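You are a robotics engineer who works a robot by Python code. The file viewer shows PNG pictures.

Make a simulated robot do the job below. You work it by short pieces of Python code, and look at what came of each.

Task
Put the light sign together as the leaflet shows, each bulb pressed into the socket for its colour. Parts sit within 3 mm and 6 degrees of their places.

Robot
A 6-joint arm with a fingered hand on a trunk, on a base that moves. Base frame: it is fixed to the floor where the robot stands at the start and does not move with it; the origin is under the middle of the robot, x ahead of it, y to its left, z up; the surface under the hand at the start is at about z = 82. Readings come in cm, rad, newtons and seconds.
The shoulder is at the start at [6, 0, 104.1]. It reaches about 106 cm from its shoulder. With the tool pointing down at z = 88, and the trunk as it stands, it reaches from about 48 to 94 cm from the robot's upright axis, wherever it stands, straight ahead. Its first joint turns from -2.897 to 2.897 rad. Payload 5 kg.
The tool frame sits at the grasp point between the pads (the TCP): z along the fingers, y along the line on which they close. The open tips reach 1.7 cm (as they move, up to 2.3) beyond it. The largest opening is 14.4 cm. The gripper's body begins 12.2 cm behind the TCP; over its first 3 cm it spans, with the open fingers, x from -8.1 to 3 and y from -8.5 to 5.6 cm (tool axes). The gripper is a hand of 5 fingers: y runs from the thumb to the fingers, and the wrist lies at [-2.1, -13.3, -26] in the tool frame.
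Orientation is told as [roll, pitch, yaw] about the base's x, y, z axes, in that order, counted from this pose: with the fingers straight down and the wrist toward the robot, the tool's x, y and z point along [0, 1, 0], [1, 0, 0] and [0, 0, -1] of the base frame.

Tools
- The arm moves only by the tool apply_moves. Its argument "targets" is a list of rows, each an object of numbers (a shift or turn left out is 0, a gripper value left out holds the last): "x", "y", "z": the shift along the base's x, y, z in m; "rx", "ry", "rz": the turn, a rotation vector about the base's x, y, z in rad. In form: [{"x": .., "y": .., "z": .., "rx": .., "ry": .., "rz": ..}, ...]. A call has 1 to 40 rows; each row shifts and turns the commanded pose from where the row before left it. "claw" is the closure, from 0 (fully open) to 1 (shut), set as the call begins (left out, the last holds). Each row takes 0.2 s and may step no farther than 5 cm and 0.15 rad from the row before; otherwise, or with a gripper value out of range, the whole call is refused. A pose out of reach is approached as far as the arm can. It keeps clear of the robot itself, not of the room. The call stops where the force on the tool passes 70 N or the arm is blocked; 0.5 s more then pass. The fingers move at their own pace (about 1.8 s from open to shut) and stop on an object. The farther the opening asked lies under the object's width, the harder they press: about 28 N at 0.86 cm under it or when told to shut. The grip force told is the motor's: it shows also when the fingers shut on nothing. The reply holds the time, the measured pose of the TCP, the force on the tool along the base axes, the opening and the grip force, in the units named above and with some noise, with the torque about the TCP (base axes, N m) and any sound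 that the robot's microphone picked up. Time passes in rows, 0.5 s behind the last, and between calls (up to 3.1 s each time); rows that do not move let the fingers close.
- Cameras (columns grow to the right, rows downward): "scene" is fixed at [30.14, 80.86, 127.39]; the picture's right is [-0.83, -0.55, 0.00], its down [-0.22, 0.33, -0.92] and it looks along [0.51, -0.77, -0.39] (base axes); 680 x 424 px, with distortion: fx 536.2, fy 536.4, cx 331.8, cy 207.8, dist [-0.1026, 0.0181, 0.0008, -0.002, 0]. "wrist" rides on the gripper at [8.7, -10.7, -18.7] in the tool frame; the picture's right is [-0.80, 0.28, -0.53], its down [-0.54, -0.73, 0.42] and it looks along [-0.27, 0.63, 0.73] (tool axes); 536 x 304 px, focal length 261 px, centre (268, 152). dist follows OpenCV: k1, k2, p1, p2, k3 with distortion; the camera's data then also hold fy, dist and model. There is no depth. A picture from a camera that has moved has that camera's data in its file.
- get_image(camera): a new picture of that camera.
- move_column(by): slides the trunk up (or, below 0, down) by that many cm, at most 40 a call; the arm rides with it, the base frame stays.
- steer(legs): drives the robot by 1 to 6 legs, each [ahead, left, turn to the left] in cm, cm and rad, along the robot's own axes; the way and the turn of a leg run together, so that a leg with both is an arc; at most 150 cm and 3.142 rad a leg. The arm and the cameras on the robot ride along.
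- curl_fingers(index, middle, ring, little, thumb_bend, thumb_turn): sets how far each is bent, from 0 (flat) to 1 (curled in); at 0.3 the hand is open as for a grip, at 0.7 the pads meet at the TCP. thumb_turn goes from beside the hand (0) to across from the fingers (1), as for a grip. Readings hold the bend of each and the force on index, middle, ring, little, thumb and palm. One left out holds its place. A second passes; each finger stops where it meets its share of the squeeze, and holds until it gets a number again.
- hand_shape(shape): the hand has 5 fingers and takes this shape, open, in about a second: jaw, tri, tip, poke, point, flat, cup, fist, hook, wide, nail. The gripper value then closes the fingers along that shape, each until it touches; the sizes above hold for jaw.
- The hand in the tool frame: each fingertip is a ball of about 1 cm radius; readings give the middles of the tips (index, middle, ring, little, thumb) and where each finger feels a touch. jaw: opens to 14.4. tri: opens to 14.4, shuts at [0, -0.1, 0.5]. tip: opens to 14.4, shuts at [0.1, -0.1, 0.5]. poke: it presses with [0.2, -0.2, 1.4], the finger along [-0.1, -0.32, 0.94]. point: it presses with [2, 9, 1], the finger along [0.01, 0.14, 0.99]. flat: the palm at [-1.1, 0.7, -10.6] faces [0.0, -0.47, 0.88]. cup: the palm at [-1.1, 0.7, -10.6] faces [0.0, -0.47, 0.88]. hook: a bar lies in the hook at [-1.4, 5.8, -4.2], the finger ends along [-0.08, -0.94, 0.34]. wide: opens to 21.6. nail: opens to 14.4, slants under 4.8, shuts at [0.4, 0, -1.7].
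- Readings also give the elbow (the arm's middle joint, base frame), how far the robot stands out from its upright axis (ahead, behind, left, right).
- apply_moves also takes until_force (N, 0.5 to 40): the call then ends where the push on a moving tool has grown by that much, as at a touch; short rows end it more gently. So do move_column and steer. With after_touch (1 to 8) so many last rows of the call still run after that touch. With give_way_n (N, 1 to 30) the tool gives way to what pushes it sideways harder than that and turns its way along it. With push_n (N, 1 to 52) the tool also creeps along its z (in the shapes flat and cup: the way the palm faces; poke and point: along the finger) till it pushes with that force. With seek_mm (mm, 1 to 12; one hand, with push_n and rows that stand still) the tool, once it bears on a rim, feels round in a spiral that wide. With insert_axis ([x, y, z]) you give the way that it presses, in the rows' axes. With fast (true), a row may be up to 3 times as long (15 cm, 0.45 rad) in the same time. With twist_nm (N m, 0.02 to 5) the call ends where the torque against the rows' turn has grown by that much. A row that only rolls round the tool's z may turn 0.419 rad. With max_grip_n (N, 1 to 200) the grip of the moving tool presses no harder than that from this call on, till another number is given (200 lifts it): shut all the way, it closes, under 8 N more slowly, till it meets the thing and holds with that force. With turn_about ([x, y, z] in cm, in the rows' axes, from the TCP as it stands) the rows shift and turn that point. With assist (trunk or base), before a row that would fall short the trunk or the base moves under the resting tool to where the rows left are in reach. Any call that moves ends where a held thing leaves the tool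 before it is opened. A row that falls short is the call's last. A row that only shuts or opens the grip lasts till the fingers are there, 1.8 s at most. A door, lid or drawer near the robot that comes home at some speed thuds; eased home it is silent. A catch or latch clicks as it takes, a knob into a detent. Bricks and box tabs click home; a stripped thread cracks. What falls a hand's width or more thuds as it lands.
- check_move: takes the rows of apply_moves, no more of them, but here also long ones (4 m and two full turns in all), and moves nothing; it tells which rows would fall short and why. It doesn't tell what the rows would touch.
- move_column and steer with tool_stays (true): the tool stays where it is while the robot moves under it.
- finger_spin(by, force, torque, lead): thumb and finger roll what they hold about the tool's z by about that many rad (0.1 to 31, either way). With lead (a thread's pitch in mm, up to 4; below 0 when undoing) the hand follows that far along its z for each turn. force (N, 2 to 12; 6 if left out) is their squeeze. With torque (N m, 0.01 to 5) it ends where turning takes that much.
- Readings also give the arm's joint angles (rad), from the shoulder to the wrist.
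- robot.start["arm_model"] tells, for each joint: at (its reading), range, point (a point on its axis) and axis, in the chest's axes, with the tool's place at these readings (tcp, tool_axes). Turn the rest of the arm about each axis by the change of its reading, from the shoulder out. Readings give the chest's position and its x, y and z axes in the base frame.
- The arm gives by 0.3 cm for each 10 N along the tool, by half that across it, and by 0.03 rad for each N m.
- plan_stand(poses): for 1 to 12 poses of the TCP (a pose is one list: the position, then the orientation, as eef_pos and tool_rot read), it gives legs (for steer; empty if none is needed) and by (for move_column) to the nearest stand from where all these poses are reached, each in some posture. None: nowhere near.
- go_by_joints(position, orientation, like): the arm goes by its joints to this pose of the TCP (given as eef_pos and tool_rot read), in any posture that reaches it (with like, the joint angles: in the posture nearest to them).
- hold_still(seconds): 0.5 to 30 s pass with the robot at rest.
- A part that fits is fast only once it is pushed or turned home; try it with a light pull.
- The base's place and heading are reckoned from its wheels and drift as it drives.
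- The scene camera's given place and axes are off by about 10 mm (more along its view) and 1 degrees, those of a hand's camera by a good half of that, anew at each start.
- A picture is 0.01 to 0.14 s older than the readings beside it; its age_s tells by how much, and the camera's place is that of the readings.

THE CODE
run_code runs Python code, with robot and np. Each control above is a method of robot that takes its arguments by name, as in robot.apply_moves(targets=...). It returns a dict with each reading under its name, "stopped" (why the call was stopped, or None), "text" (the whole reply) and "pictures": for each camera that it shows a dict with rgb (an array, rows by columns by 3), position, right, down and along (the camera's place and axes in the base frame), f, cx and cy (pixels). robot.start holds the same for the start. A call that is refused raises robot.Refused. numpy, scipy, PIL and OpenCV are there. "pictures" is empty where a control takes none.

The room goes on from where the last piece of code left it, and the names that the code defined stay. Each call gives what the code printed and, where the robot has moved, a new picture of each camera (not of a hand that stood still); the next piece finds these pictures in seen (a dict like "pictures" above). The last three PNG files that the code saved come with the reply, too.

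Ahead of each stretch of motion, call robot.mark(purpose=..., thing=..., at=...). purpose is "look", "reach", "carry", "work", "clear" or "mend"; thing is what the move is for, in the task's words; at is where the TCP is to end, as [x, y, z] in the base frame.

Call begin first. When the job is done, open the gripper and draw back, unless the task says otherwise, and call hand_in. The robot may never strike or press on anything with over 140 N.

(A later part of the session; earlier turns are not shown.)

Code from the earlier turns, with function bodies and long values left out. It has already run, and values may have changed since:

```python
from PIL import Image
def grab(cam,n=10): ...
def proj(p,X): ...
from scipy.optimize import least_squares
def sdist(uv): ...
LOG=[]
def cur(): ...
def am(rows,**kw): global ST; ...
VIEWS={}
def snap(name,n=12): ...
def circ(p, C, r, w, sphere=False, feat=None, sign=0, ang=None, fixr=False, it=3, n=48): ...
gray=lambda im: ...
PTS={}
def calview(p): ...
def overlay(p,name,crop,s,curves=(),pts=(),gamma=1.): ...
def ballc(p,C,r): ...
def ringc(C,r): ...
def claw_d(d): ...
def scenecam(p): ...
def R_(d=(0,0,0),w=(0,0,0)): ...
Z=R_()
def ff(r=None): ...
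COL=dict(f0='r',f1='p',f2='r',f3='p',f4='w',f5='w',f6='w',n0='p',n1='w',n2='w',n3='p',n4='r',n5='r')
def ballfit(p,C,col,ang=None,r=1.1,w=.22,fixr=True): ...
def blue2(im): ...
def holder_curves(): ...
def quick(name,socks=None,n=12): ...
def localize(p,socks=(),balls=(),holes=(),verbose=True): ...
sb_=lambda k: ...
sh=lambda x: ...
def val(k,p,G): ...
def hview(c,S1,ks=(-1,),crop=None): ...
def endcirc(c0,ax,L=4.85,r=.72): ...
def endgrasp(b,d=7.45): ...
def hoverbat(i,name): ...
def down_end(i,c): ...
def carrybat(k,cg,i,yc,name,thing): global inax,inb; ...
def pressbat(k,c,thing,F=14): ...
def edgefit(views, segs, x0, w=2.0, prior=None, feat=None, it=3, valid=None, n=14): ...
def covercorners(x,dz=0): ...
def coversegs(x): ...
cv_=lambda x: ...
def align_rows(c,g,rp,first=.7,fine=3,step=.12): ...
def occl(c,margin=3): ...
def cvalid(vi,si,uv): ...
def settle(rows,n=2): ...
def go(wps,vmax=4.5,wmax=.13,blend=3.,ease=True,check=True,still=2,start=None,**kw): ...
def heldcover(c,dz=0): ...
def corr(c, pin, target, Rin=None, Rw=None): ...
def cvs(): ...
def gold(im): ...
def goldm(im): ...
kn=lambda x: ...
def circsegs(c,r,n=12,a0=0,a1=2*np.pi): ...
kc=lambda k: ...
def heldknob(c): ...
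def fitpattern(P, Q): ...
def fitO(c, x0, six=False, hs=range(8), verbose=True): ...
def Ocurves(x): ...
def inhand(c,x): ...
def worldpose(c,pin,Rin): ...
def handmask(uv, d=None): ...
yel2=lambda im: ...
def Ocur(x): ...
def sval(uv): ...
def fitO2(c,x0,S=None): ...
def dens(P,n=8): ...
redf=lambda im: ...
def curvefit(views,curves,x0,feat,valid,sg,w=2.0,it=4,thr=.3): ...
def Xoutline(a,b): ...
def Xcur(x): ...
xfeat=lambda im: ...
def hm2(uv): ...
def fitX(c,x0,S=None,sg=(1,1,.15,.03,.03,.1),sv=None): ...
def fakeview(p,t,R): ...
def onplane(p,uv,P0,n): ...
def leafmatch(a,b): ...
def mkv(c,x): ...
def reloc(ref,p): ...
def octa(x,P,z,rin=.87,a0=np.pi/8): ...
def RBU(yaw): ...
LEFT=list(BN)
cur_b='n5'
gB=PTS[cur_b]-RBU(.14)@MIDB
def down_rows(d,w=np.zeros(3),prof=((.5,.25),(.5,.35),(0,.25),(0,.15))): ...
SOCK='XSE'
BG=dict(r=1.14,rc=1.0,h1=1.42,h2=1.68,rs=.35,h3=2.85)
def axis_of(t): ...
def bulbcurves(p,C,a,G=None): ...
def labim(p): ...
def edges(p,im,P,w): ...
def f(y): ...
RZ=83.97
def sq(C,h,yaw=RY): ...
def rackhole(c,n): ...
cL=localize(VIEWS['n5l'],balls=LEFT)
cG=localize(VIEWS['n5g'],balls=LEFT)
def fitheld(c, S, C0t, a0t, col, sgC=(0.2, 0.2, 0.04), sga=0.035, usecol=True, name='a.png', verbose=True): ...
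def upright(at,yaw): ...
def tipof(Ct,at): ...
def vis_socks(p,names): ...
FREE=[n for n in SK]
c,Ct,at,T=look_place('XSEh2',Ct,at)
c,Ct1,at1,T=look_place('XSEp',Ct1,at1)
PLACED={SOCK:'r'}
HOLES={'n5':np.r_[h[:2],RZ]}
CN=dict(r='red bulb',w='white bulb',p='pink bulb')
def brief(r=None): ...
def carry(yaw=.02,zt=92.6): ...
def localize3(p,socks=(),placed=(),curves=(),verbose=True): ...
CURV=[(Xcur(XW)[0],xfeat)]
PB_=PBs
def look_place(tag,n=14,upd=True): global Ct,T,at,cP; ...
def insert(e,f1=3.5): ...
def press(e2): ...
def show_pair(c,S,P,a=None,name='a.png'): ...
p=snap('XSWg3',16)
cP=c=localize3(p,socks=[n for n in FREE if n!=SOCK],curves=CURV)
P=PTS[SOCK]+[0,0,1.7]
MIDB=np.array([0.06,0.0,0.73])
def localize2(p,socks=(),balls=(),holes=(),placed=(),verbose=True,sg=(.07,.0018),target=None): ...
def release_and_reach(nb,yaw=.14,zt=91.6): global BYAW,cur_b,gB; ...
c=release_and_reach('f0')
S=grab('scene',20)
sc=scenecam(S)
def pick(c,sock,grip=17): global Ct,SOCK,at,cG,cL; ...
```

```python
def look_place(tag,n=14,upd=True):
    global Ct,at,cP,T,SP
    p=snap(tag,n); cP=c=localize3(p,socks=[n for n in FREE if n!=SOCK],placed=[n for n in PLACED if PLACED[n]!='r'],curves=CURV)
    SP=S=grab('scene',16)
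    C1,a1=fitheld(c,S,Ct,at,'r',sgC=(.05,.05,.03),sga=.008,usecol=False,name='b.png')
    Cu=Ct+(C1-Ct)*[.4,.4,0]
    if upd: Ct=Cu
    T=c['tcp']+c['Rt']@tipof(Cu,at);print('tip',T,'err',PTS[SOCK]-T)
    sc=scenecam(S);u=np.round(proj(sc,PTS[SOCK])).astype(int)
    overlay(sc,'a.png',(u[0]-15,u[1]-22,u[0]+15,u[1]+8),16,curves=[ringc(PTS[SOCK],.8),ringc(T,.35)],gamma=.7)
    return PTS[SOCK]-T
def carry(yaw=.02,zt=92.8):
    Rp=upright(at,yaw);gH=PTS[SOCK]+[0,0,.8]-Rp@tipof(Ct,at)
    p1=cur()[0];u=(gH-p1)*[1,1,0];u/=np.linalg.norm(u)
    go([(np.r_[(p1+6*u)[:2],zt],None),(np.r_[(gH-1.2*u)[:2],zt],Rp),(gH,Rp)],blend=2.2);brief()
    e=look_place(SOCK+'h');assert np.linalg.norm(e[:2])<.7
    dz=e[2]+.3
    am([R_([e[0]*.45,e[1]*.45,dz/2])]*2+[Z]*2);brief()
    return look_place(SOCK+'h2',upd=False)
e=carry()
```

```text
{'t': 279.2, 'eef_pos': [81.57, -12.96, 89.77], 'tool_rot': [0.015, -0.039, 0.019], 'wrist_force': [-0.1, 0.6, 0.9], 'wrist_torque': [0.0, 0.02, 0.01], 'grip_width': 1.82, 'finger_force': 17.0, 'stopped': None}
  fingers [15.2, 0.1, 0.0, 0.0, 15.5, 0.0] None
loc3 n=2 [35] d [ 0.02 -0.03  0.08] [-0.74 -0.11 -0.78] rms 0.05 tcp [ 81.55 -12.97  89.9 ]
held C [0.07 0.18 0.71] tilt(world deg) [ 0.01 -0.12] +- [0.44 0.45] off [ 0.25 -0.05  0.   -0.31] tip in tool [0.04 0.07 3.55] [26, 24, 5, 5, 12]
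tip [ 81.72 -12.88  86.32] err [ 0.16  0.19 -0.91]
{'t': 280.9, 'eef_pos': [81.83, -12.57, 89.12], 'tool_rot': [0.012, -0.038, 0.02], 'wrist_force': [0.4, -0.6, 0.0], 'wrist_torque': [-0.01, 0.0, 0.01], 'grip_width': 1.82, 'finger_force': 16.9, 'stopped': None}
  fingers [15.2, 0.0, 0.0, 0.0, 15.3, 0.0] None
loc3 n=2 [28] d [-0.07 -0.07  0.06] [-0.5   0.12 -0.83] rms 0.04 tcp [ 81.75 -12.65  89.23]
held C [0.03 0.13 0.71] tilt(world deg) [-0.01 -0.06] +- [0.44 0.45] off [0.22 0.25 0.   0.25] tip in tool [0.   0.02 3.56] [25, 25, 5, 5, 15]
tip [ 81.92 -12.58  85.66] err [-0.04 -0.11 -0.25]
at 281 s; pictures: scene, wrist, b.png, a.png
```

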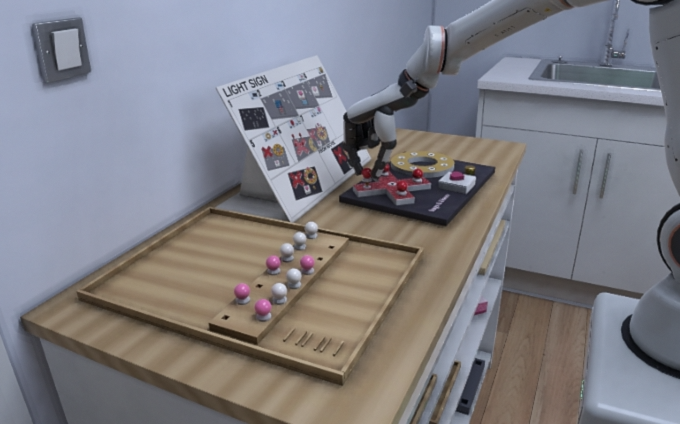

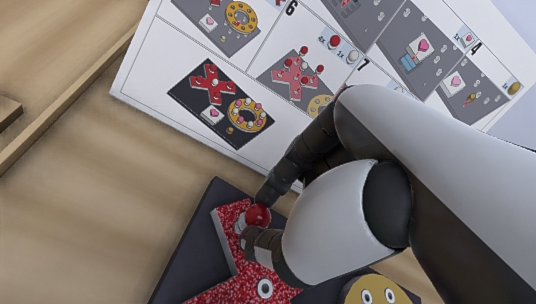

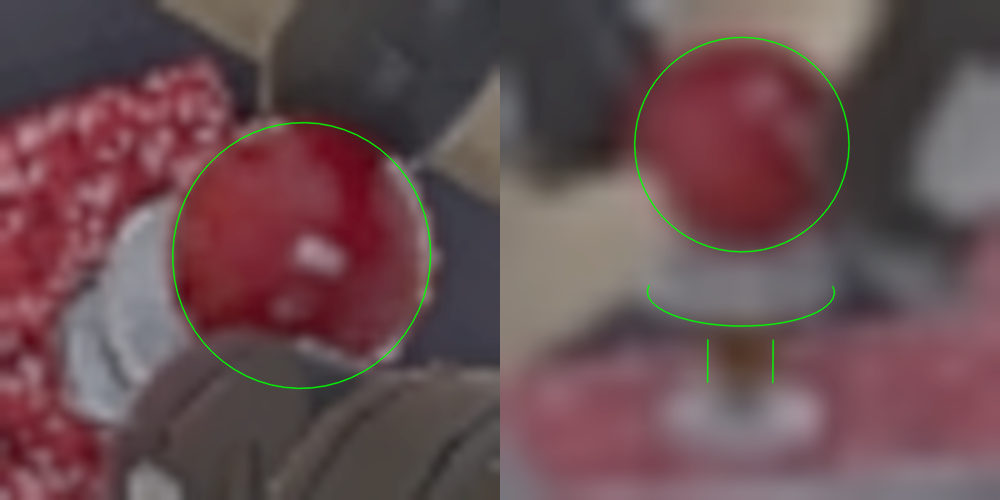

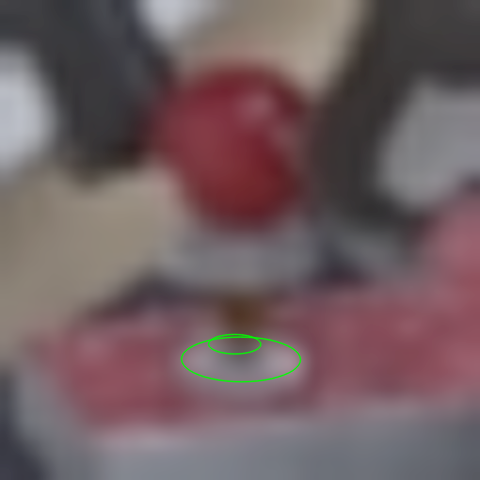

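```python
def press(e2,extra=.62):
    rest=1.17-e2[2]+extra;k=int(np.ceil(rest/.2));lat=np.clip(e2[:2],-.08,.08)*.4
    r=am([R_([lat[0]/2,lat[1]/2,-rest/k])]*2+[R_([0,0,-rest/k])]*(k-2),until_force=18);brief()
    ok='snap' in str(r.get('heard'))
    p=snap(SOCK+'p',10);c=localize3(p,socks=[n for n in FREE if n!=SOCK],placed=[n for n in PLACED if PLACED[n]!='r'],curves=CURV);S=grab('scene',16)
    P=PTS[SOCK]+[0,0,1.7];print('seat in tool',c['Rt'].T@(P-c['tcp']),'held',Ct);show_pair(c,S,P)
    if ok: done()
    print('SNAPPED' if ok else 'NO SNAP');return ok
def done(): FREE.remove(SOCK);PLACED[SOCK]=COL[cur_b];PB_[SOCK]=PTS[SOCK]+[0,0,1.7]
ok=insert(np.array([0,-.08,e[2]]))
```

```text
{'t': 282.6, 'eef_pos': [81.75, -12.53, 88.73], 'tool_rot': [0.012, -0.038, 0.02], 'wrist_force': [0.8, -0.3, 0.2], 'wrist_torque': [-0.01, 0.0, -0.01], 'grip_width': 1.82, 'finger_force': 16.9, 'stopped': "stopped in row 5: the force on the tool changed by as much as was asked; the commanded pose now lies on the row's line, as far along as the tool got"}
  fingers [15.4, 0.0, 0.0, 0.0, 15.6, 0.1] None
loc3 n=2 [27] d [ 0.01 -0.04  0.05] [-0.71 -0.08 -0.36] rms 0.01 tcp [ 81.67 -12.59  88.83]
held C [0.02 0.14 0.71] tilt(world deg) [ 0.   -0.02] +- [0.44 0.45] off [0.03 0.04 0.   0.06] tip in tool [-0.02  0.03  3.56] [27, 25, 5, 5, 15]
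tip [ 81.84 -12.53  85.26] err [ 0.04 -0.16  0.15]
NOT ENTERED
at 283 s; pictures: scene, wrist, b.png, a.png
```

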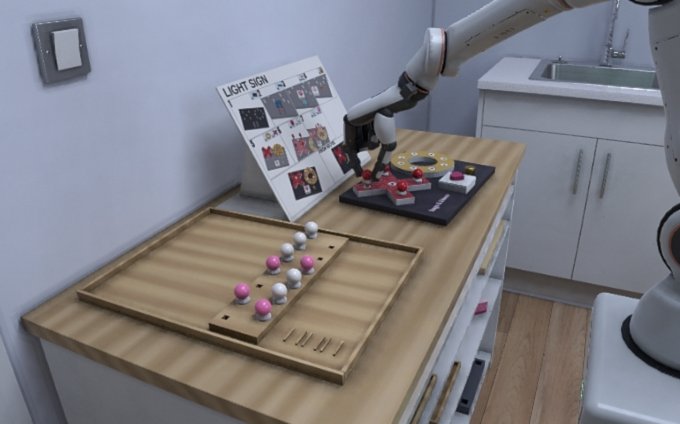

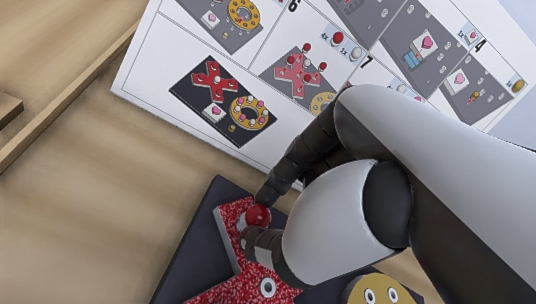

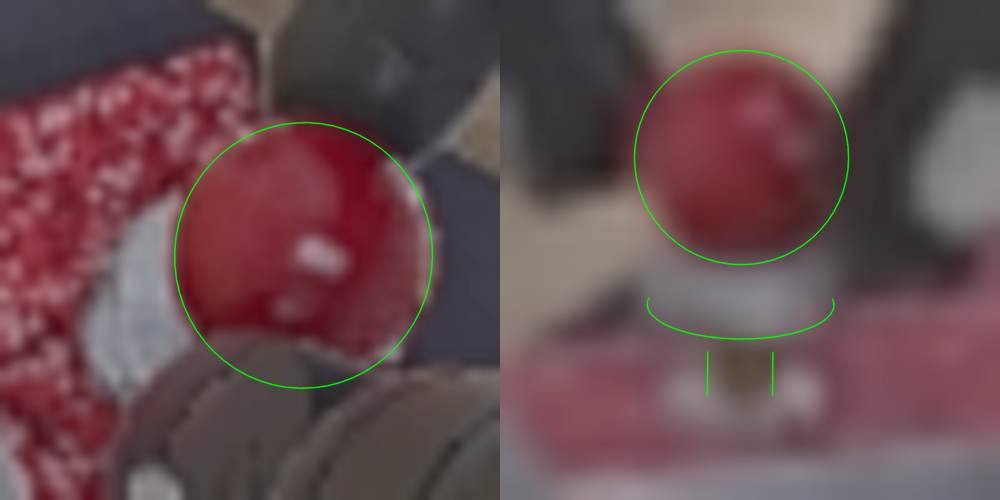

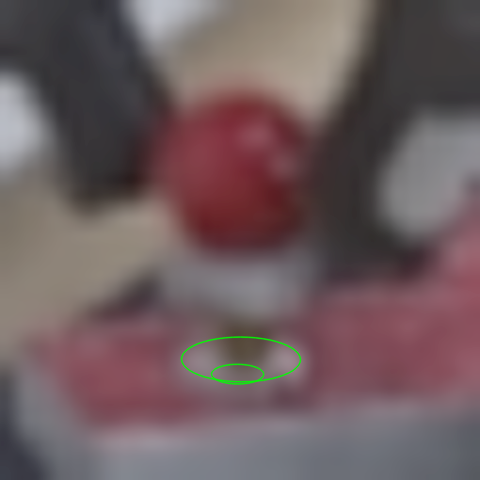

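```python
r=am([R_([.02,-.15,.03]),Z]+[R_([0,0,-.11])]*3,until_force=3.5);brief()
e2=look_place(SOCK+'d2',upd=False)
```

```text
{'t': 284.2, 'eef_pos': [81.62, -12.79, 88.65], 'tool_rot': [0.012, -0.038, 0.02], 'wrist_force': [0.5, -0.7, -0.3], 'wrist_torque': [0.02, -0.01, 0.01], 'grip_width': 1.88, 'finger_force': 17.3, 'stopped': "stopped in row 5: the force on the tool changed by as much as was asked; the commanded pose now lies on the row's line, as far along as the tool got"}
  fingers [16.3, 0.0, 0.0, 0.0, 16.3, 0.0] None
loc3 n=2 [29] d [0.02 0.02 0.1 ] [-1.68 -0.29 -1.07] rms 0.03 tcp [ 81.64 -12.77  88.79]
held C [0.03 0.15 0.71] tilt(world deg) [-0.01  0.01] +- [0.44 0.45] off [ 0.2   0.01 -0.    0.2 ] tip in tool [-0.    0.04  3.55] [26, 23, 4, 5, 16]
tip [ 81.82 -12.7   85.21] err [0.06 0.01 0.2 ]
at 284 s; pictures: scene, wrist, b.png, a.png
```

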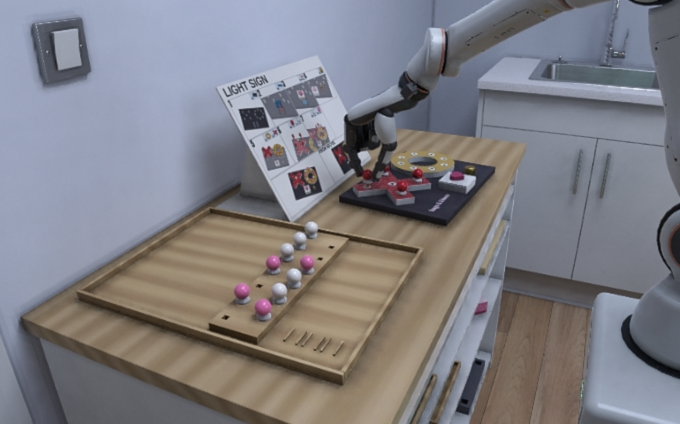

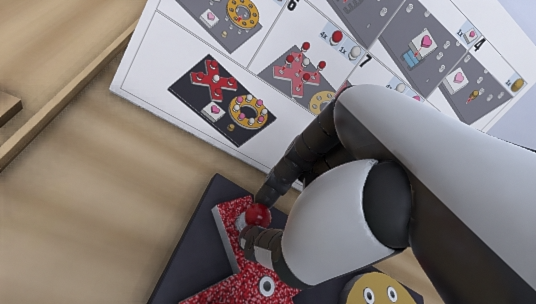

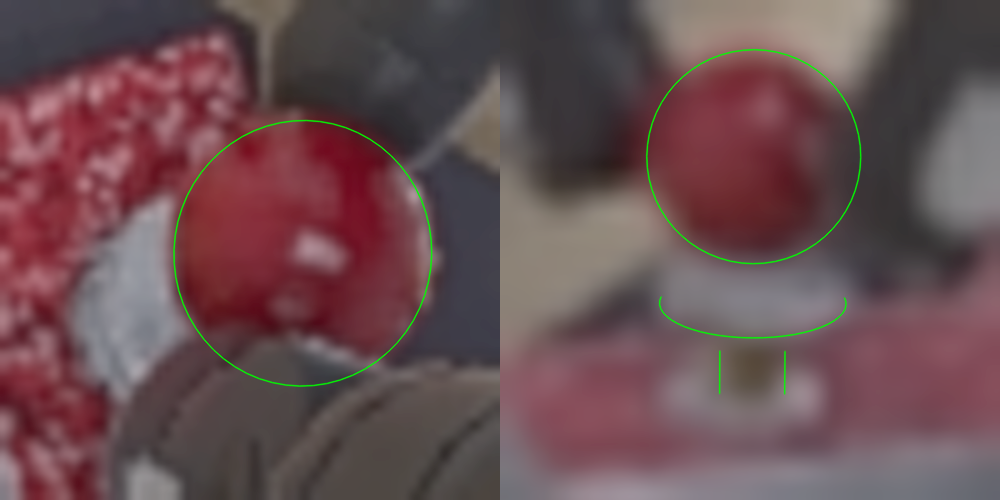

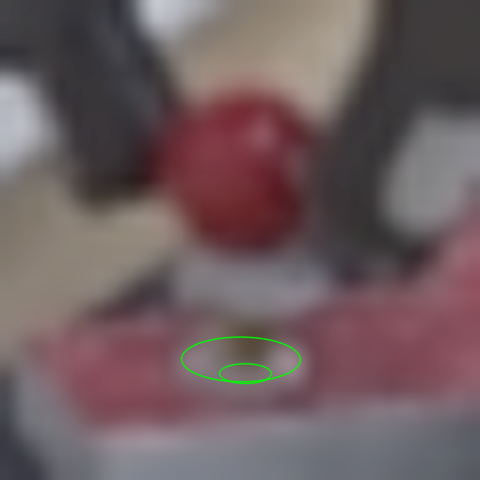

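```python
ims=[]
for nm in ('f0g','f0l','XNWh','XNWh2','XNWd','XNWd2'):
    q=calview(VIEWS[nm]);C=q['tcp']+q['Rt']@Ct;a=q['Rt']@at
    cv=bulbcurves(q,C,a,dict(BG,rc=1.0,h2=1.68))
    ims.append(overlay(q,None,(228,200,262,234),12,curves=[cv['sph'],cv['col']],gamma=.8))
Image.fromarray(np.vstack([np.hstack(ims[:3]),np.hstack(ims[3:])])).save('a.png');print(Ct,at)
q=cP;ims=[]
for nm in ('XNWh','XNWh2','XNWd','XNWd2'):
    q=localize3(VIEWS[nm],socks=[n for n in FREE if n!=SOCK],curves=CURV,verbose=False)
    ims.append(overlay(q,None,(226,204,256,234),10,curves=[ringc(PTS[SOCK],.8),ringc(PTS[SOCK],.4)],gamma=.8))
Image.fromarray(np.hstack(ims)).save('b.png')
```

```text
[0.07 0.14 0.73] [ 0.01  0.04 -1.  ]
at 284 s; pictures: a.png, b.png
```

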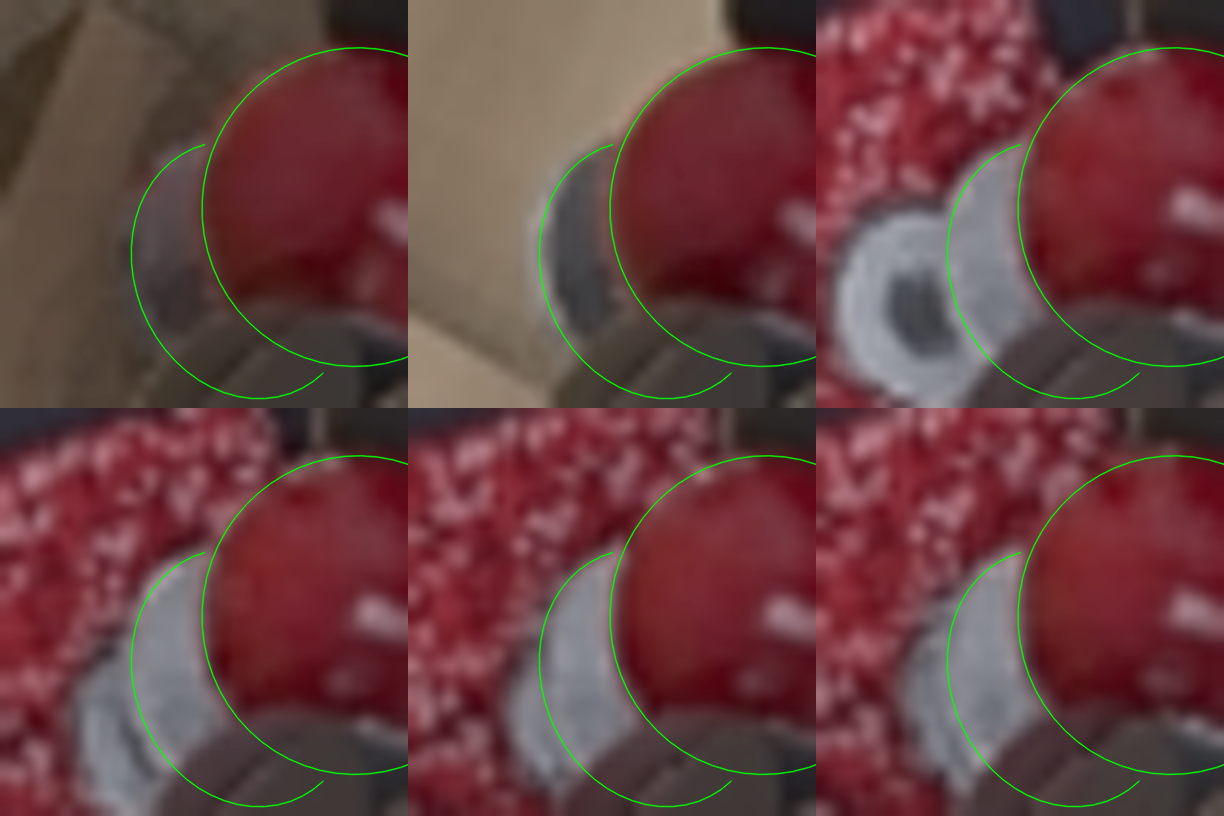

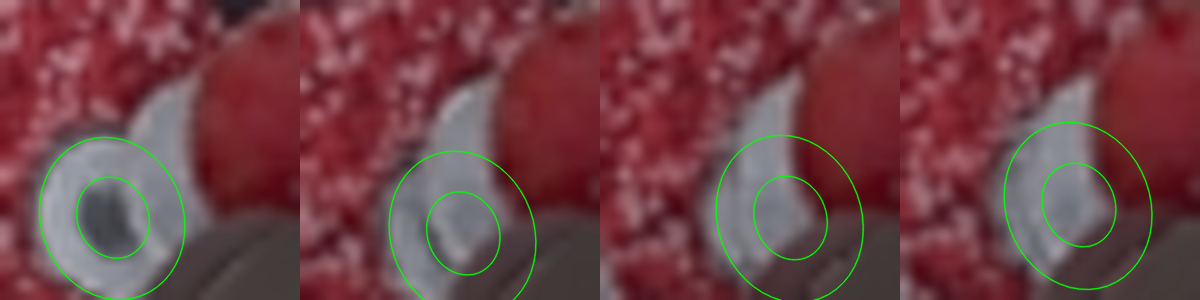

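```python
r=am([R_([.09,0,0])]+[R_([0,0,-.12])]*4,until_force=7);brief()
e2=look_place(SOCK+'d3',upd=False)
```

```text
{'t': 286.1, 'eef_pos': [81.71, -12.87, 88.72], 'tool_rot': [0.012, -0.04, 0.02], 'wrist_force': [0.4, 0.2, 1.5], 'wrist_torque': [0.01, -0.03, 0.01], 'grip_width': 1.88, 'finger_force': 16.6, 'stopped': "stopped in row 5: the force on the tool changed by as much as was asked; the commanded pose now lies on the row's line, as far along as the tool got"}
  fingers [17.3, 0.0, 0.0, 0.0, 16.0, 0.1] None
loc3 n=2 [28] d [0.02 0.04 0.06] [-1.23 -0.28 -0.22] rms 0.04 tcp [ 81.73 -12.85  88.73]
held C [0.06 0.21 0.7 ] tilt(world deg) [-0.04  0.03] +- [0.44 0.45] off [-0.1  -0.01  0.    0.04] tip in tool [0.02 0.1  3.55] [28, 25, 5, 5, 16]
tip [ 81.94 -12.77  85.16] err [-0.06  0.08  0.25]
at 286 s; pictures: scene, wrist, b.png, a.png
```

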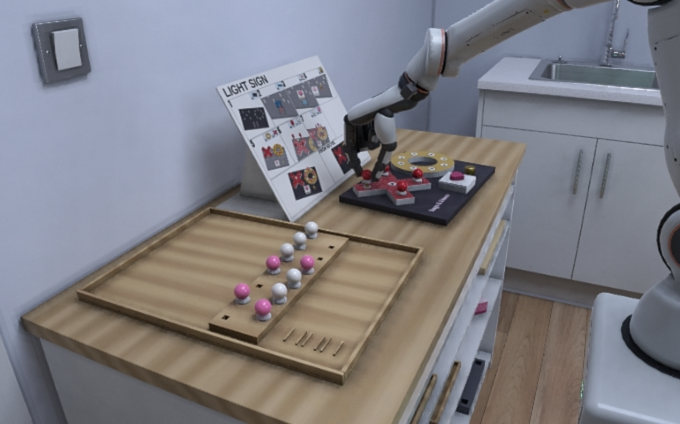

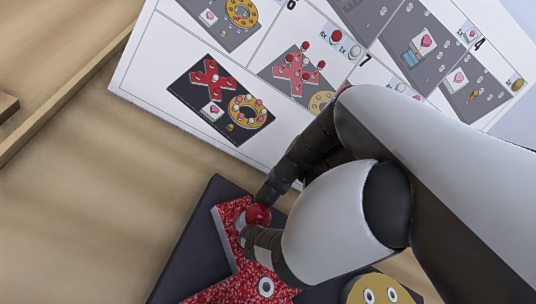

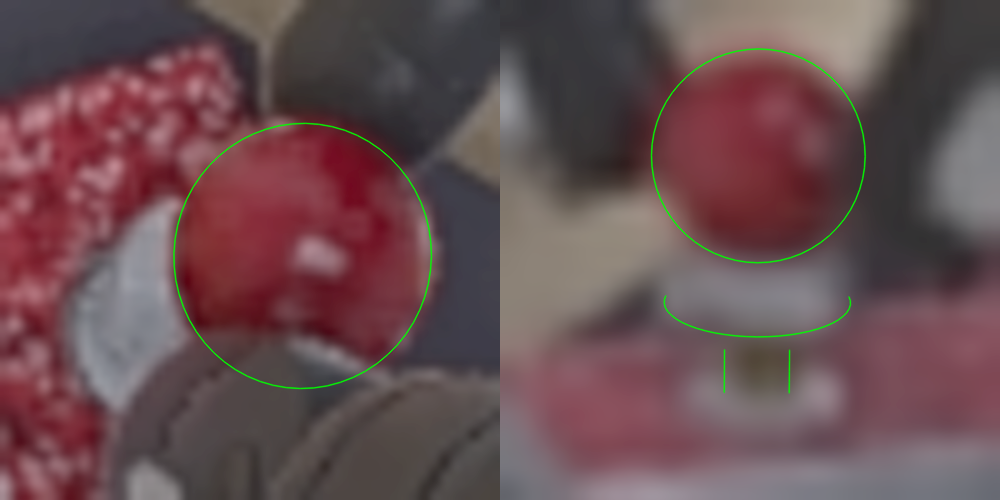

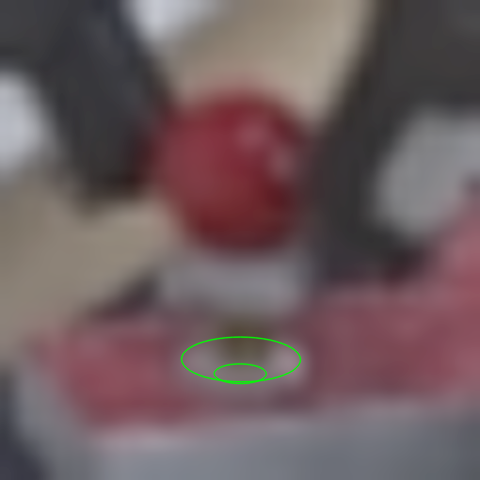

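```python
S1=grab('scene',40);S0=VIEWS['f0lS'];sc=scenecam(S1);u=proj(sc,PTS[SOCK]);print(u)
x0,y0=int(round(u[0])),int(round(u[1]))
np.set_printoptions(linewidth=200)
for S_ in (S0,S1):
    G=S_['rgb'].astype(float)[...,2]
    print(np.arange(x0-7,x0+8));print(np.round(G[y0-7:y0+4,x0-7:x0+8]).astype(int))
A=[overlay(scenecam(S_),None,(x0-10,y0-10,x0+11,y0+7),26,pts=[PTS[SOCK]],gamma=.8) for S_ in (S0,S1)]
Image.fromarray(np.hstack(A)).save('a.png')
print([ (l['eef_pos'],l['wrist_force'],l['wrist_torque']) for l in LOG[-3:]])
```

```text
[366.56 185.95]
[360 361 362 363 364 365 366 367 368 369 370 371 372 373 374]
[[118 117 105  86  70  60  60  62  63  62  61  56  53  60  69]
 [115 101  77  61  60  62  63  63  61  60  59  55  49  50  58]
 [ 82  68  59  59  61  62  60  59  57  55  57  56  51  51  55]
 [ 55  58  60  62  63  65  65  64  60  63  73  75  73  78  80]
 [ 62  77  75  79  87  98  99  93  83  86  84  75  75  77  73]
 [ 87  94  85  89 117 131 124 107  91  81  75  72  79  88  77]
 [ 69  69  80 117 154 168 163 150 150 143 115  76  78  84  76]
 [ 70  74 102 165 200 179 150 140 180 209 168  90  77  82  79]
 [ 79  86  98 135 162 163 159 160 178 180 140  81  80  86  83]
 [ 75  76  77  90 108 116 126 134 135 115  94  83  98  99  95]
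 [ 76  75  72  79  92  99 101 106 105  90  95 103 115 115 117]]
[360 361 362 363 364 365 366 367 368 369 370 371 372 373 374]
[[ 91  90  82  68  53  40  34  32  33  41  51  40  33  30  27]
 [ 87  77  79  82  85  80  74  74  76  77  69  51  35  32  33]
 [ 59  53  84  90  95  98  99 101 104 100  80  54  38  37  38]
 [ 36  45  78  78  76  85  91  94  98 101  83  55  53  60  61]
 [ 42  54  57  60  58  62  66  68  73  75  63  52  54  56  54]
 [ 62  66  59  57  60  52  37  38  43  51  49  49  54  59  55]
 [ 53  52  52  62  69  57  35  38  43  69  66  48  52  56  54]
 [ 55  57  58  78  92  78  57  57  65 100 100  57  52  56  55]
 [ 60  63  63  75  85  88  82  80  85  91  89  55  53  57  55]
 [ 56  57  58  63  68  73  74  73  73  63  58  54  61  62  62]
 [ 54  55  54  56  64  68  67  66  67  62  62  66  78  82  87]]
[([81.75, -12.53, 88.73], [0.8, -0.3, 0.2], [-0.01, 0.0, -0.01]), ([81.62, -12.79, 88.65], [0.5, -0.7, -0.3], [0.02, -0.01, 0.01]), ([81.71, -12.87, 88.72], [0.4, 0.2, 1.5], [0.01, -0.03, 0.01])]
at 286 s; pictures: a.png
```

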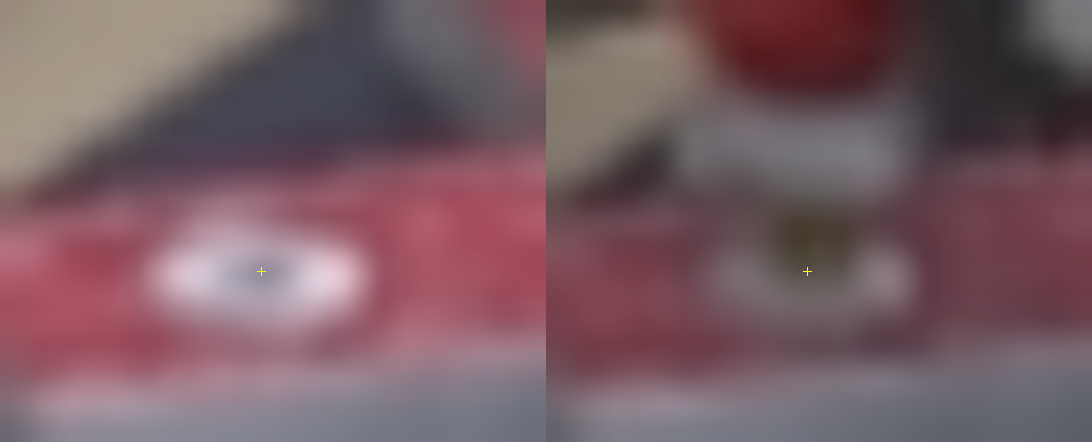

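```python
r=am([R_([0,.035,0])]*5+[Z]*2,push_n=2.5);ff()
e2=look_place(SOCK+'d4',upd=False)
```

```text
{'t': 287.7, 'eef_pos': [81.9, -12.61, 88.64], 'tool_rot': [0.01, -0.043, 0.018], 'wrist_force': [2.8, -1.4, 1.2], 'wrist_torque': [-0.06, -0.04, -0.02], 'grip_width': 1.92, 'finger_force': 16.7, 'stopped': None}
{'bend': [0.64, 1.0, 1.0, 1.0, 0.65, 1.0], 'finger forces': [17.8, 0.1, 0.0, 0.1, 14.8, 0.0], 'fingertips': [[0.13, 2.02, 0.61], [-1.2, -0.28, -8.36], [-3.54, -0.74, -9.28], [-5.14, -0.75, -10.03], [0.01, -1.89, 0.45]], 'touch': [[0.01, 1.37, 0.69], None, None, None, [0.14, -1.14, 0.59]]}
EXTRA ['mean force: [3.0, -1.22, 2.01]', 'touch: [[0.01, 1.37, 0.69], -, -, -, [0.14, -1.14, 0.59]]']
loc3 n=1 [26] d [-0.05 -0.02  0.03] [-1.2  -0.02  0.15] rms 0.04 tcp [ 81.77 -12.65  88.66]
held C [0.02 0.18 0.71] tilt(world deg) [-0.43 -0.05] +- [0.44 0.45] off [-0.25  0.13  0.   -0.43] tip in tool [-0.    0.08  3.55] [23, 25, 5, 2, 16]
tip [ 81.97 -12.59  85.09] err [-0.09 -0.1   0.32]
at 288 s; pictures: scene, wrist, b.png, a.png
```

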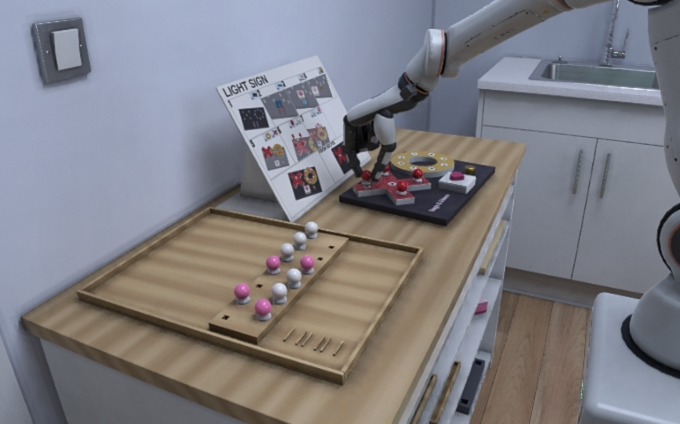

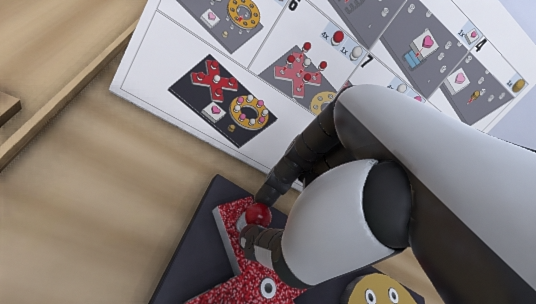

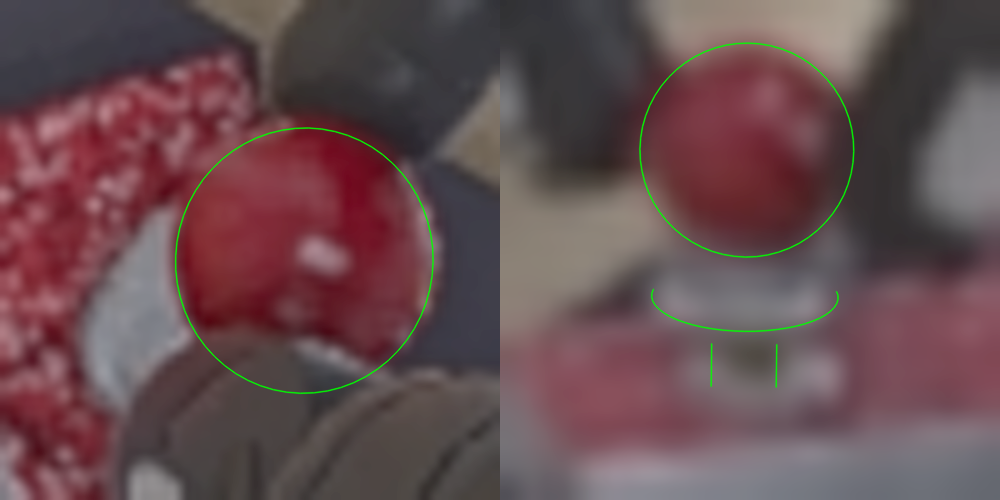

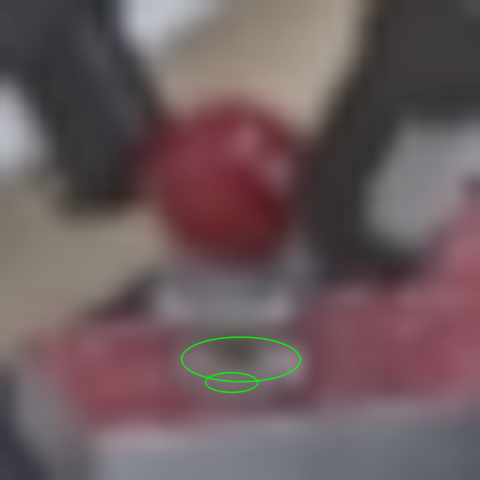

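```python
r=am([R_([.05,-.03,-.08])]*2+[R_([0,0,-.12])]*2+[Z]*2,until_force=7);ff()
e2=look_place(SOCK+'d5',upd=False)
```

```text
{'t': 289.1, 'eef_pos': [81.83, -12.59, 88.3], 'tool_rot': [0.012, -0.04, 0.019], 'wrist_force': [0.8, -1.5, 3.6], 'wrist_torque': [-0.07, -0.05, -0.01], 'grip_width': 1.92, 'finger_force': 17.1, 'stopped': None}
{'bend': [0.64, 1.0, 1.0, 1.0, 0.65, 1.0], 'finger forces': [17.4, 0.0, 0.0, 0.0, 16.4, 0.1], 'fingertips': [[0.13, 2.02, 0.61], [-1.2, -0.28, -8.36], [-3.54, -0.74, -9.28], [-5.14, -0.75, -10.03], [0.01, -1.89, 0.45]], 'touch': [[0.08, 1.45, 0.62], None, None, None, [0.18, -1.06, 0.5]]}
EXTRA ['mean force: [0.44, -1.55, 3.94]', 'touch: [[0.08, 1.45, 0.62], -, -, -, [0.18, -1.06, 0.5]]']
loc3 n=1 [25] d [ 0.05 -0.06  0.1 ] [-1.01 -0.18 -0.44] rms 0.03 tcp [ 81.84 -12.65  88.33]
held C [0.04 0.2  0.7 ] tilt(world deg) [-0.32 -0.17] +- [0.44 0.45] off [-0.3   0.11  0.   -0.53] tip in tool [0.02 0.1  3.55] [26, 25, 3, 4, 15]
tip [ 82.04 -12.58  84.75] err [-0.16 -0.11  0.66]
at 289 s; pictures: scene, wrist, b.png, a.png
```

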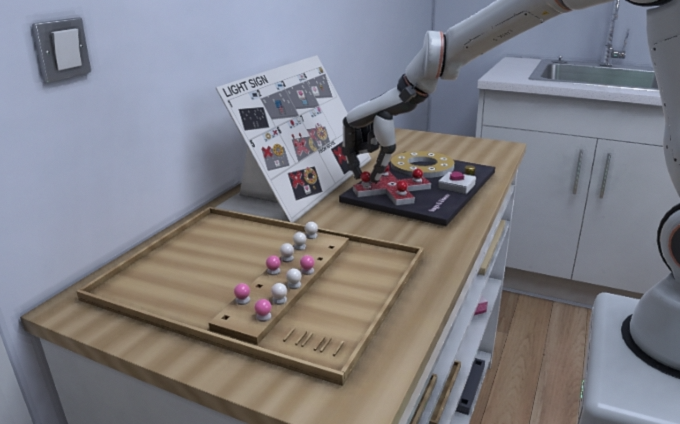

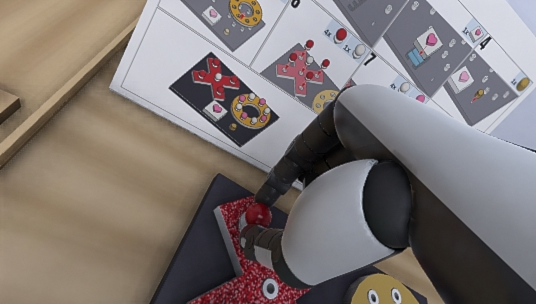

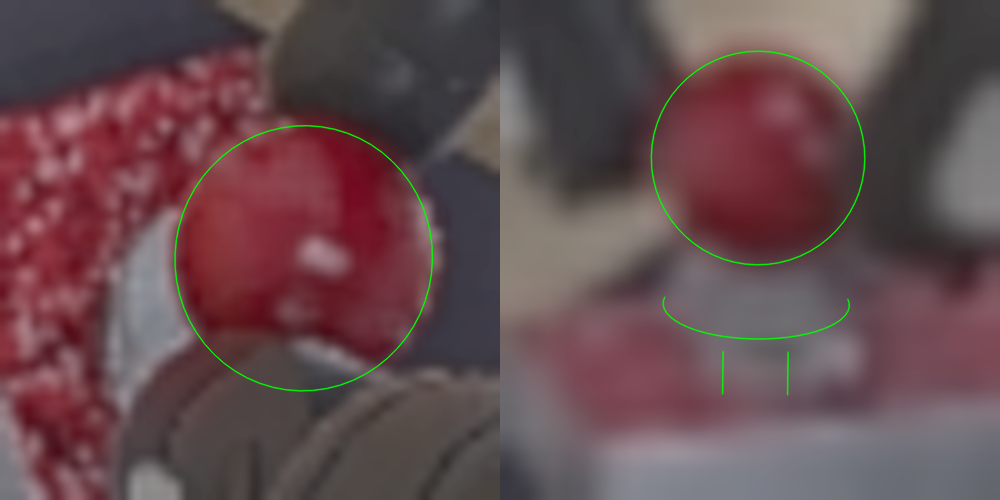

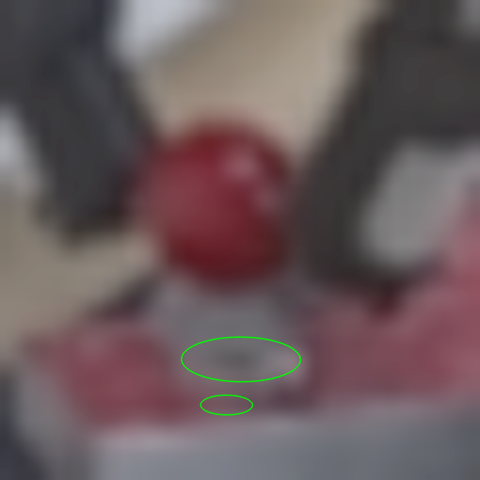

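```python
r=am([R_([-.06,-.06,-.12],[0,-.015,0])]*2+[R_([0,0,-.18])]*5,until_force=15);ff()
p=snap(SOCK+'p',10);c=localize3(p,socks=[n for n in FREE if n!=SOCK],curves=CURV);S=grab('scene',16)
P=PTS[SOCK]+[0,0,1.7];print('seat in tool',c['Rt'].T@(P-c['tcp']),'held',Ct);show_pair(c,S,P)
```

```text
{'t': 290.9, 'eef_pos': [81.78, -12.74, 87.61], 'tool_rot': [0.011, -0.073, 0.018], 'wrist_force': [0.3, 0.7, 10.6], 'wrist_torque': [0.07, -0.06, 0.0], 'grip_width': 1.86, 'finger_force': 17.3, 'stopped': None}
{'bend': [0.64, 1.0, 1.0, 1.0, 0.65, 1.0], 'finger forces': [19.0, 0.0, 0.0, 0.0, 17.2, 0.0], 'fingertips': [[-0.08, 2.01, 0.58], [-1.2, -0.28, -8.36], [-3.54, -0.74, -9.28], [-5.14, -0.75, -10.03], [0.01, -1.89, 0.45]], 'touch': [[0.07, 1.32, 0.72], None, None, None, [0.12, -1.16, 0.53]], 'heard': 'snap'}
EXTRA ['touch: [[0.07, 1.32, 0.72], -, -, -, [0.12, -1.16, 0.53]]', 'heard: snap']
loc3 n=2 [25] d [0.02 0.01 0.02] [ 0.14 -0.   -0.76] rms 0.02 tcp [ 81.75 -12.79  87.66]
seat in tool [0.1  0.1  0.56] held [0.07 0.14 0.73]
at 291 s; pictures: scene, wrist, a.png
```

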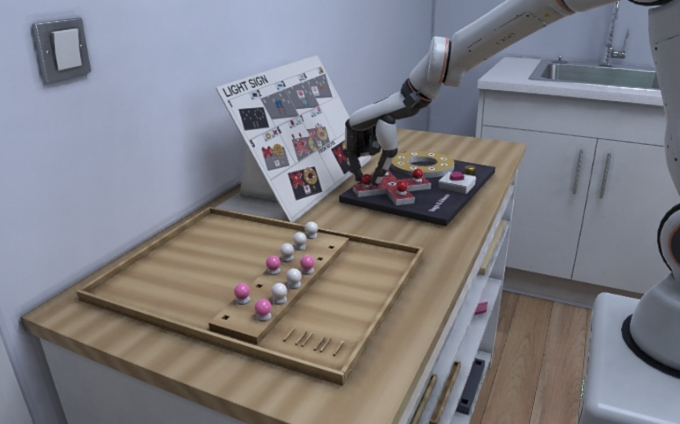

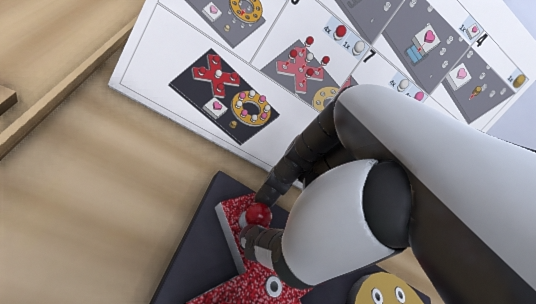

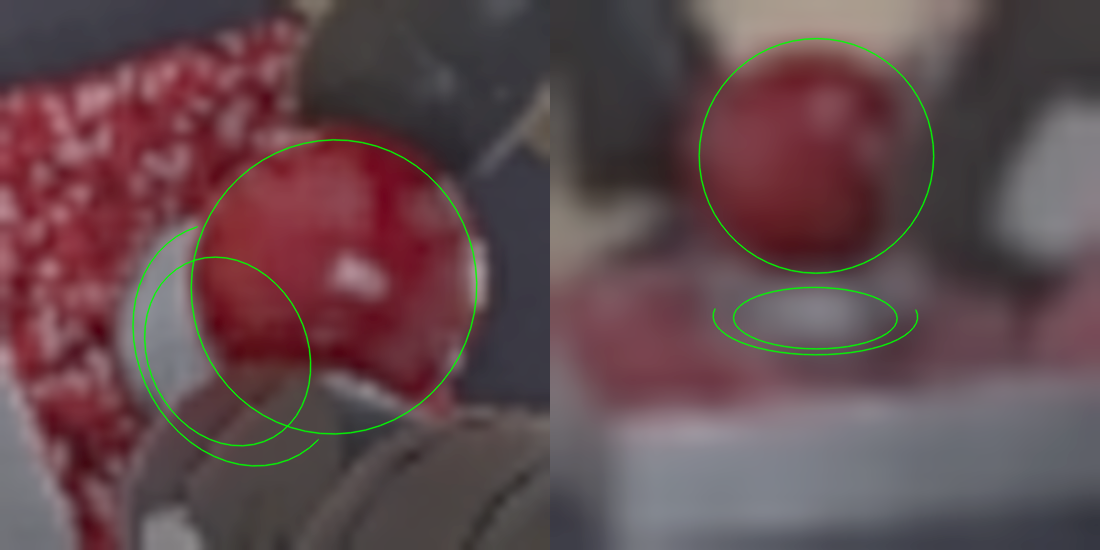

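```python
done()
def pick(c,sock,grip=17):
    global SOCK,cG,cL,Ct,at
    others=[n for n in LEFT if n!=cur_b]
    d=gB-c['tcp'];assert np.linalg.norm(d[:2])<.7
    d=np.r_[d[:2]*.8,-2.5+(d[2]+2.5)*.45]
    r=am(down_rows(d)+[Z],until_force=4);assert not r['stopped']
    p=snap(cur_b+'d');c=localize2(p,balls=LEFT,holes=list(HOLES),target=cur_b);d=gB-c['tcp'];print('trim',d)
    assert np.linalg.norm(d)<.45
    r=am([R_(d*.85)]+[Z]*4,claw=1.0,max_grip_n=grip);brief()
    p=snap(cur_b+'g');cG=localize2(p,balls=others,holes=list(HOLES));C0=cG['Rt'].T@(PTS[cur_b]-cG['tcp']);print('bulb in tool',C0)
    if cG['nf']<2: C0=(C0+c['Rt'].T@(PTS[cur_b]-c['tcp']-d*.85))/2;print('  ->',C0)
    assert min(r['finger forces'][0],r['finger forces'][4])>4 and 1.4<r['grip_width']<2.4
    SOCK=sock
    robot.mark(purpose='carry',thing=CN[COL[cur_b]],at=[float(PTS[SOCK][0]),float(PTS[SOCK][1]),87.9])
    r=am([R_([0,0,.5]),R_([0,0,1.]),R_([0,0,1.4]),R_([0,-.2,1.5]),R_([0,-.6,1.2])]);brief()
    LEFT.remove(cur_b)
    p=snap(cur_b+'l',20);cL=localize2(p,balls=LEFT,holes=list(HOLES))
    HOLES[cur_b]=np.r_[PTS[cur_b][:2],RZ]
    if cL['nf']>=3:
        try:
            hh,e=rackhole(cL,cur_b);print('hole',hh,'%.2f'%e,PTS[cur_b])
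            if abs(hh[2]-.45)<.05 and e<.2: HOLES[cur_b]=np.r_[hh[:2],RZ]
        except Exception as ex: print(ex)
    sg_=C0+cG['Rt'].T@np.array([0,0,-2.85])
    S=grab('scene',20);VIEWS[cur_b+'lS']=S
    Ct,af=fitheld(cL,S,C0,cG['Rt'].T@[0,0,1.],COL[cur_b],sgC=(.15,.15,.04),sga=.025)
    t1=sg_+.18*(Ct-C0);t2=tipof(Ct,af)-[0,.09,0];tp=.65*t1+.35*t2
    at=Ct-tp;at/=np.linalg.norm(at);print('tip by grip',t1,'by fit',t2,'tilt deg',(cG['Rt']@at)[:2]*57.3)
c=release_and_reach('f6')
overlay(c,'b.png',(190,160,310,280),5,curves=[ballc(c,PTS[n],1.15) for n in LEFT],gamma=.7);
```

```text
{'t': 292.2, 'eef_pos': [81.66, -12.79, 89.46], 'tool_rot': [0.014, -0.064, 0.02], 'wrist_force': [0.3, 0.4, -0.1], 'wrist_torque': [0.03, -0.01, 0.0], 'grip_width': 3.5, 'finger_force': 0.0, 'stopped': None}
{'t': 294.3, 'eef_pos': [80.62, 10.33, 89.14], 'tool_rot': [-0.004, -0.041, 0.135], 'wrist_force': [0.3, 0.2, -0.1], 'wrist_torque': [-0.01, -0.01, 0.01], 'grip_width': 3.55, 'finger_force': 0.1, 'stopped': None}
  fingers [0.0, 0.0, 0.0, 0.1, 0.1, 0.0] None
  target fit r 1.20 e 0.007
loc n=9 d [-0.   -0.04  0.  ] [1.66 0.21 0.8 ] rms 0.21 tcp [80.56 10.26 89.15]
to go [-0.12  0.02 -2.77]
at 294 s; pictures: scene, wrist, b.png
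```

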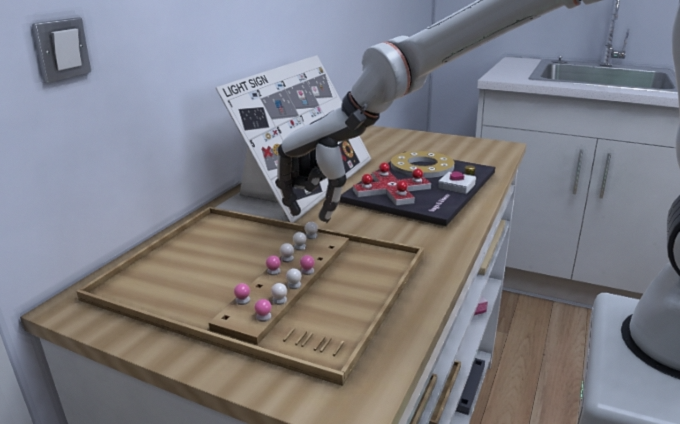

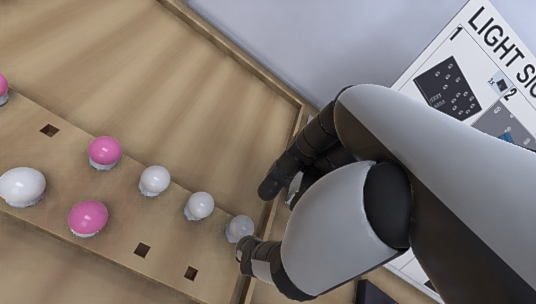

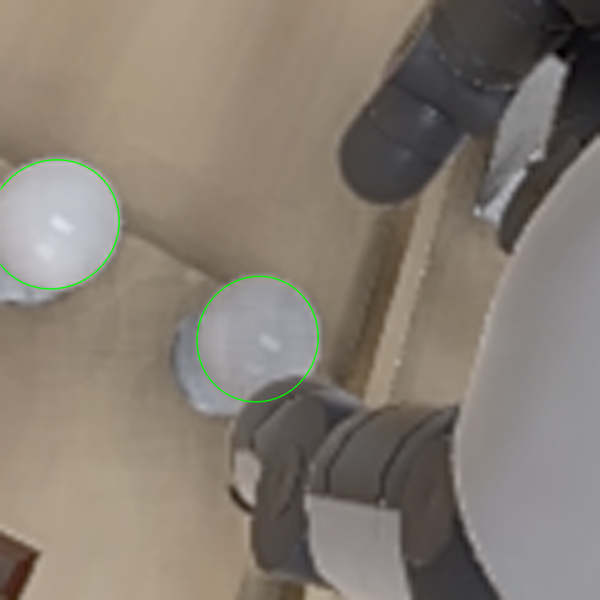

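```python
_loc2=localize2
def localize2(p,socks=(),balls=(),holes=(),placed=(),verbose=True,sg=(.07,.0018),target=None):
    if target is not None and COL[target]=='w':
        q=_loc2(p,socks,[n for n in balls if n!=target],holes,placed,False,sg,None)
        if q['nf']>=2: return _loc2(p,socks,[n for n in balls if n!=target],holes,placed,verbose,sg,None)
    return _loc2(p,socks,balls,holes,placed,verbose,sg,target)
c=localize2(VIEWS['f6h'],balls=LEFT,holes=list(HOLES),target='f6')
pick(c,'XC')
```

```text
loc n=8 d [-0.01 -0.05  0.01] [1.76 0.18 0.33] rms 0.21 tcp [80.55 10.25 89.16]
{'t': 295.9, 'eef_pos': [80.37, 10.42, 86.32], 'tool_rot': [-0.002, -0.041, 0.135], 'wrist_force': [0.1, -0.1, 0.7], 'wrist_torque': [0.02, 0.0, -0.03], 'grip_width': 3.55, 'finger_force': 0.0, 'stopped': None}
loc n=8 d [-0.01 -0.1   0.08] [2.78 0.23 0.22] rms 0.22 tcp [80.33 10.29 86.44]
trim [ 0.11 -0.01 -0.07]
{'t': 297.3, 'eef_pos': [80.44, 10.45, 86.3], 'tool_rot': [-0.001, -0.042, 0.136], 'wrist_force': [-0.7, 0.2, 0.5], 'wrist_torque': [0.01, 0.02, -0.02], 'grip_width': 2.07, 'finger_force': 16.8, 'stopped': None}
  fingers [14.2, 0.0, 0.0, 0.0, 14.3, 0.0] None
loc n=8 d [-0.02 -0.1   0.07] [ 2.21  0.53 -0.49] rms 0.28 tcp [80.42 10.33 86.4 ]
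bulb in tool [0.01 0.02 0.75]
{'t': 298.8, 'eef_pos': [80.42, 9.52, 91.94], 'tool_rot': [0.0, -0.042, 0.136], 'wrist_force': [0.0, -0.2, 0.2], 'wrist_torque': [0.0, -0.02, -0.01], 'grip_width': 2.04, 'finger_force': 17.0, 'stopped': None}
  fingers [13.9, 0.0, 0.0, 0.0, 13.9, 0.0] None
loc n=8 d [ 0.01 -0.06 -0.03] [ 1.05  0.36 -0.71] rms 0.22 tcp [80.43  9.42 91.93]
hole [80.43 10.32  0.46] 0.09 [80.46 10.34 85.65]
held C [-0.01  0.01  0.72] tilt(world deg) [0.59 0.64] +- [1.01 1.04] off [-0.2  -0.34  0.06 -0.07] tip in tool [-0.04 -0.14  3.57] [28, 14, 22, 5, 3, 16]
tip by grip [ 0.   -0.1   3.59] by fit [-0.04 -0.23  3.57] tilt deg [0.8  0.16]
at 299 s; pictures: scene, wrist, a.png
```

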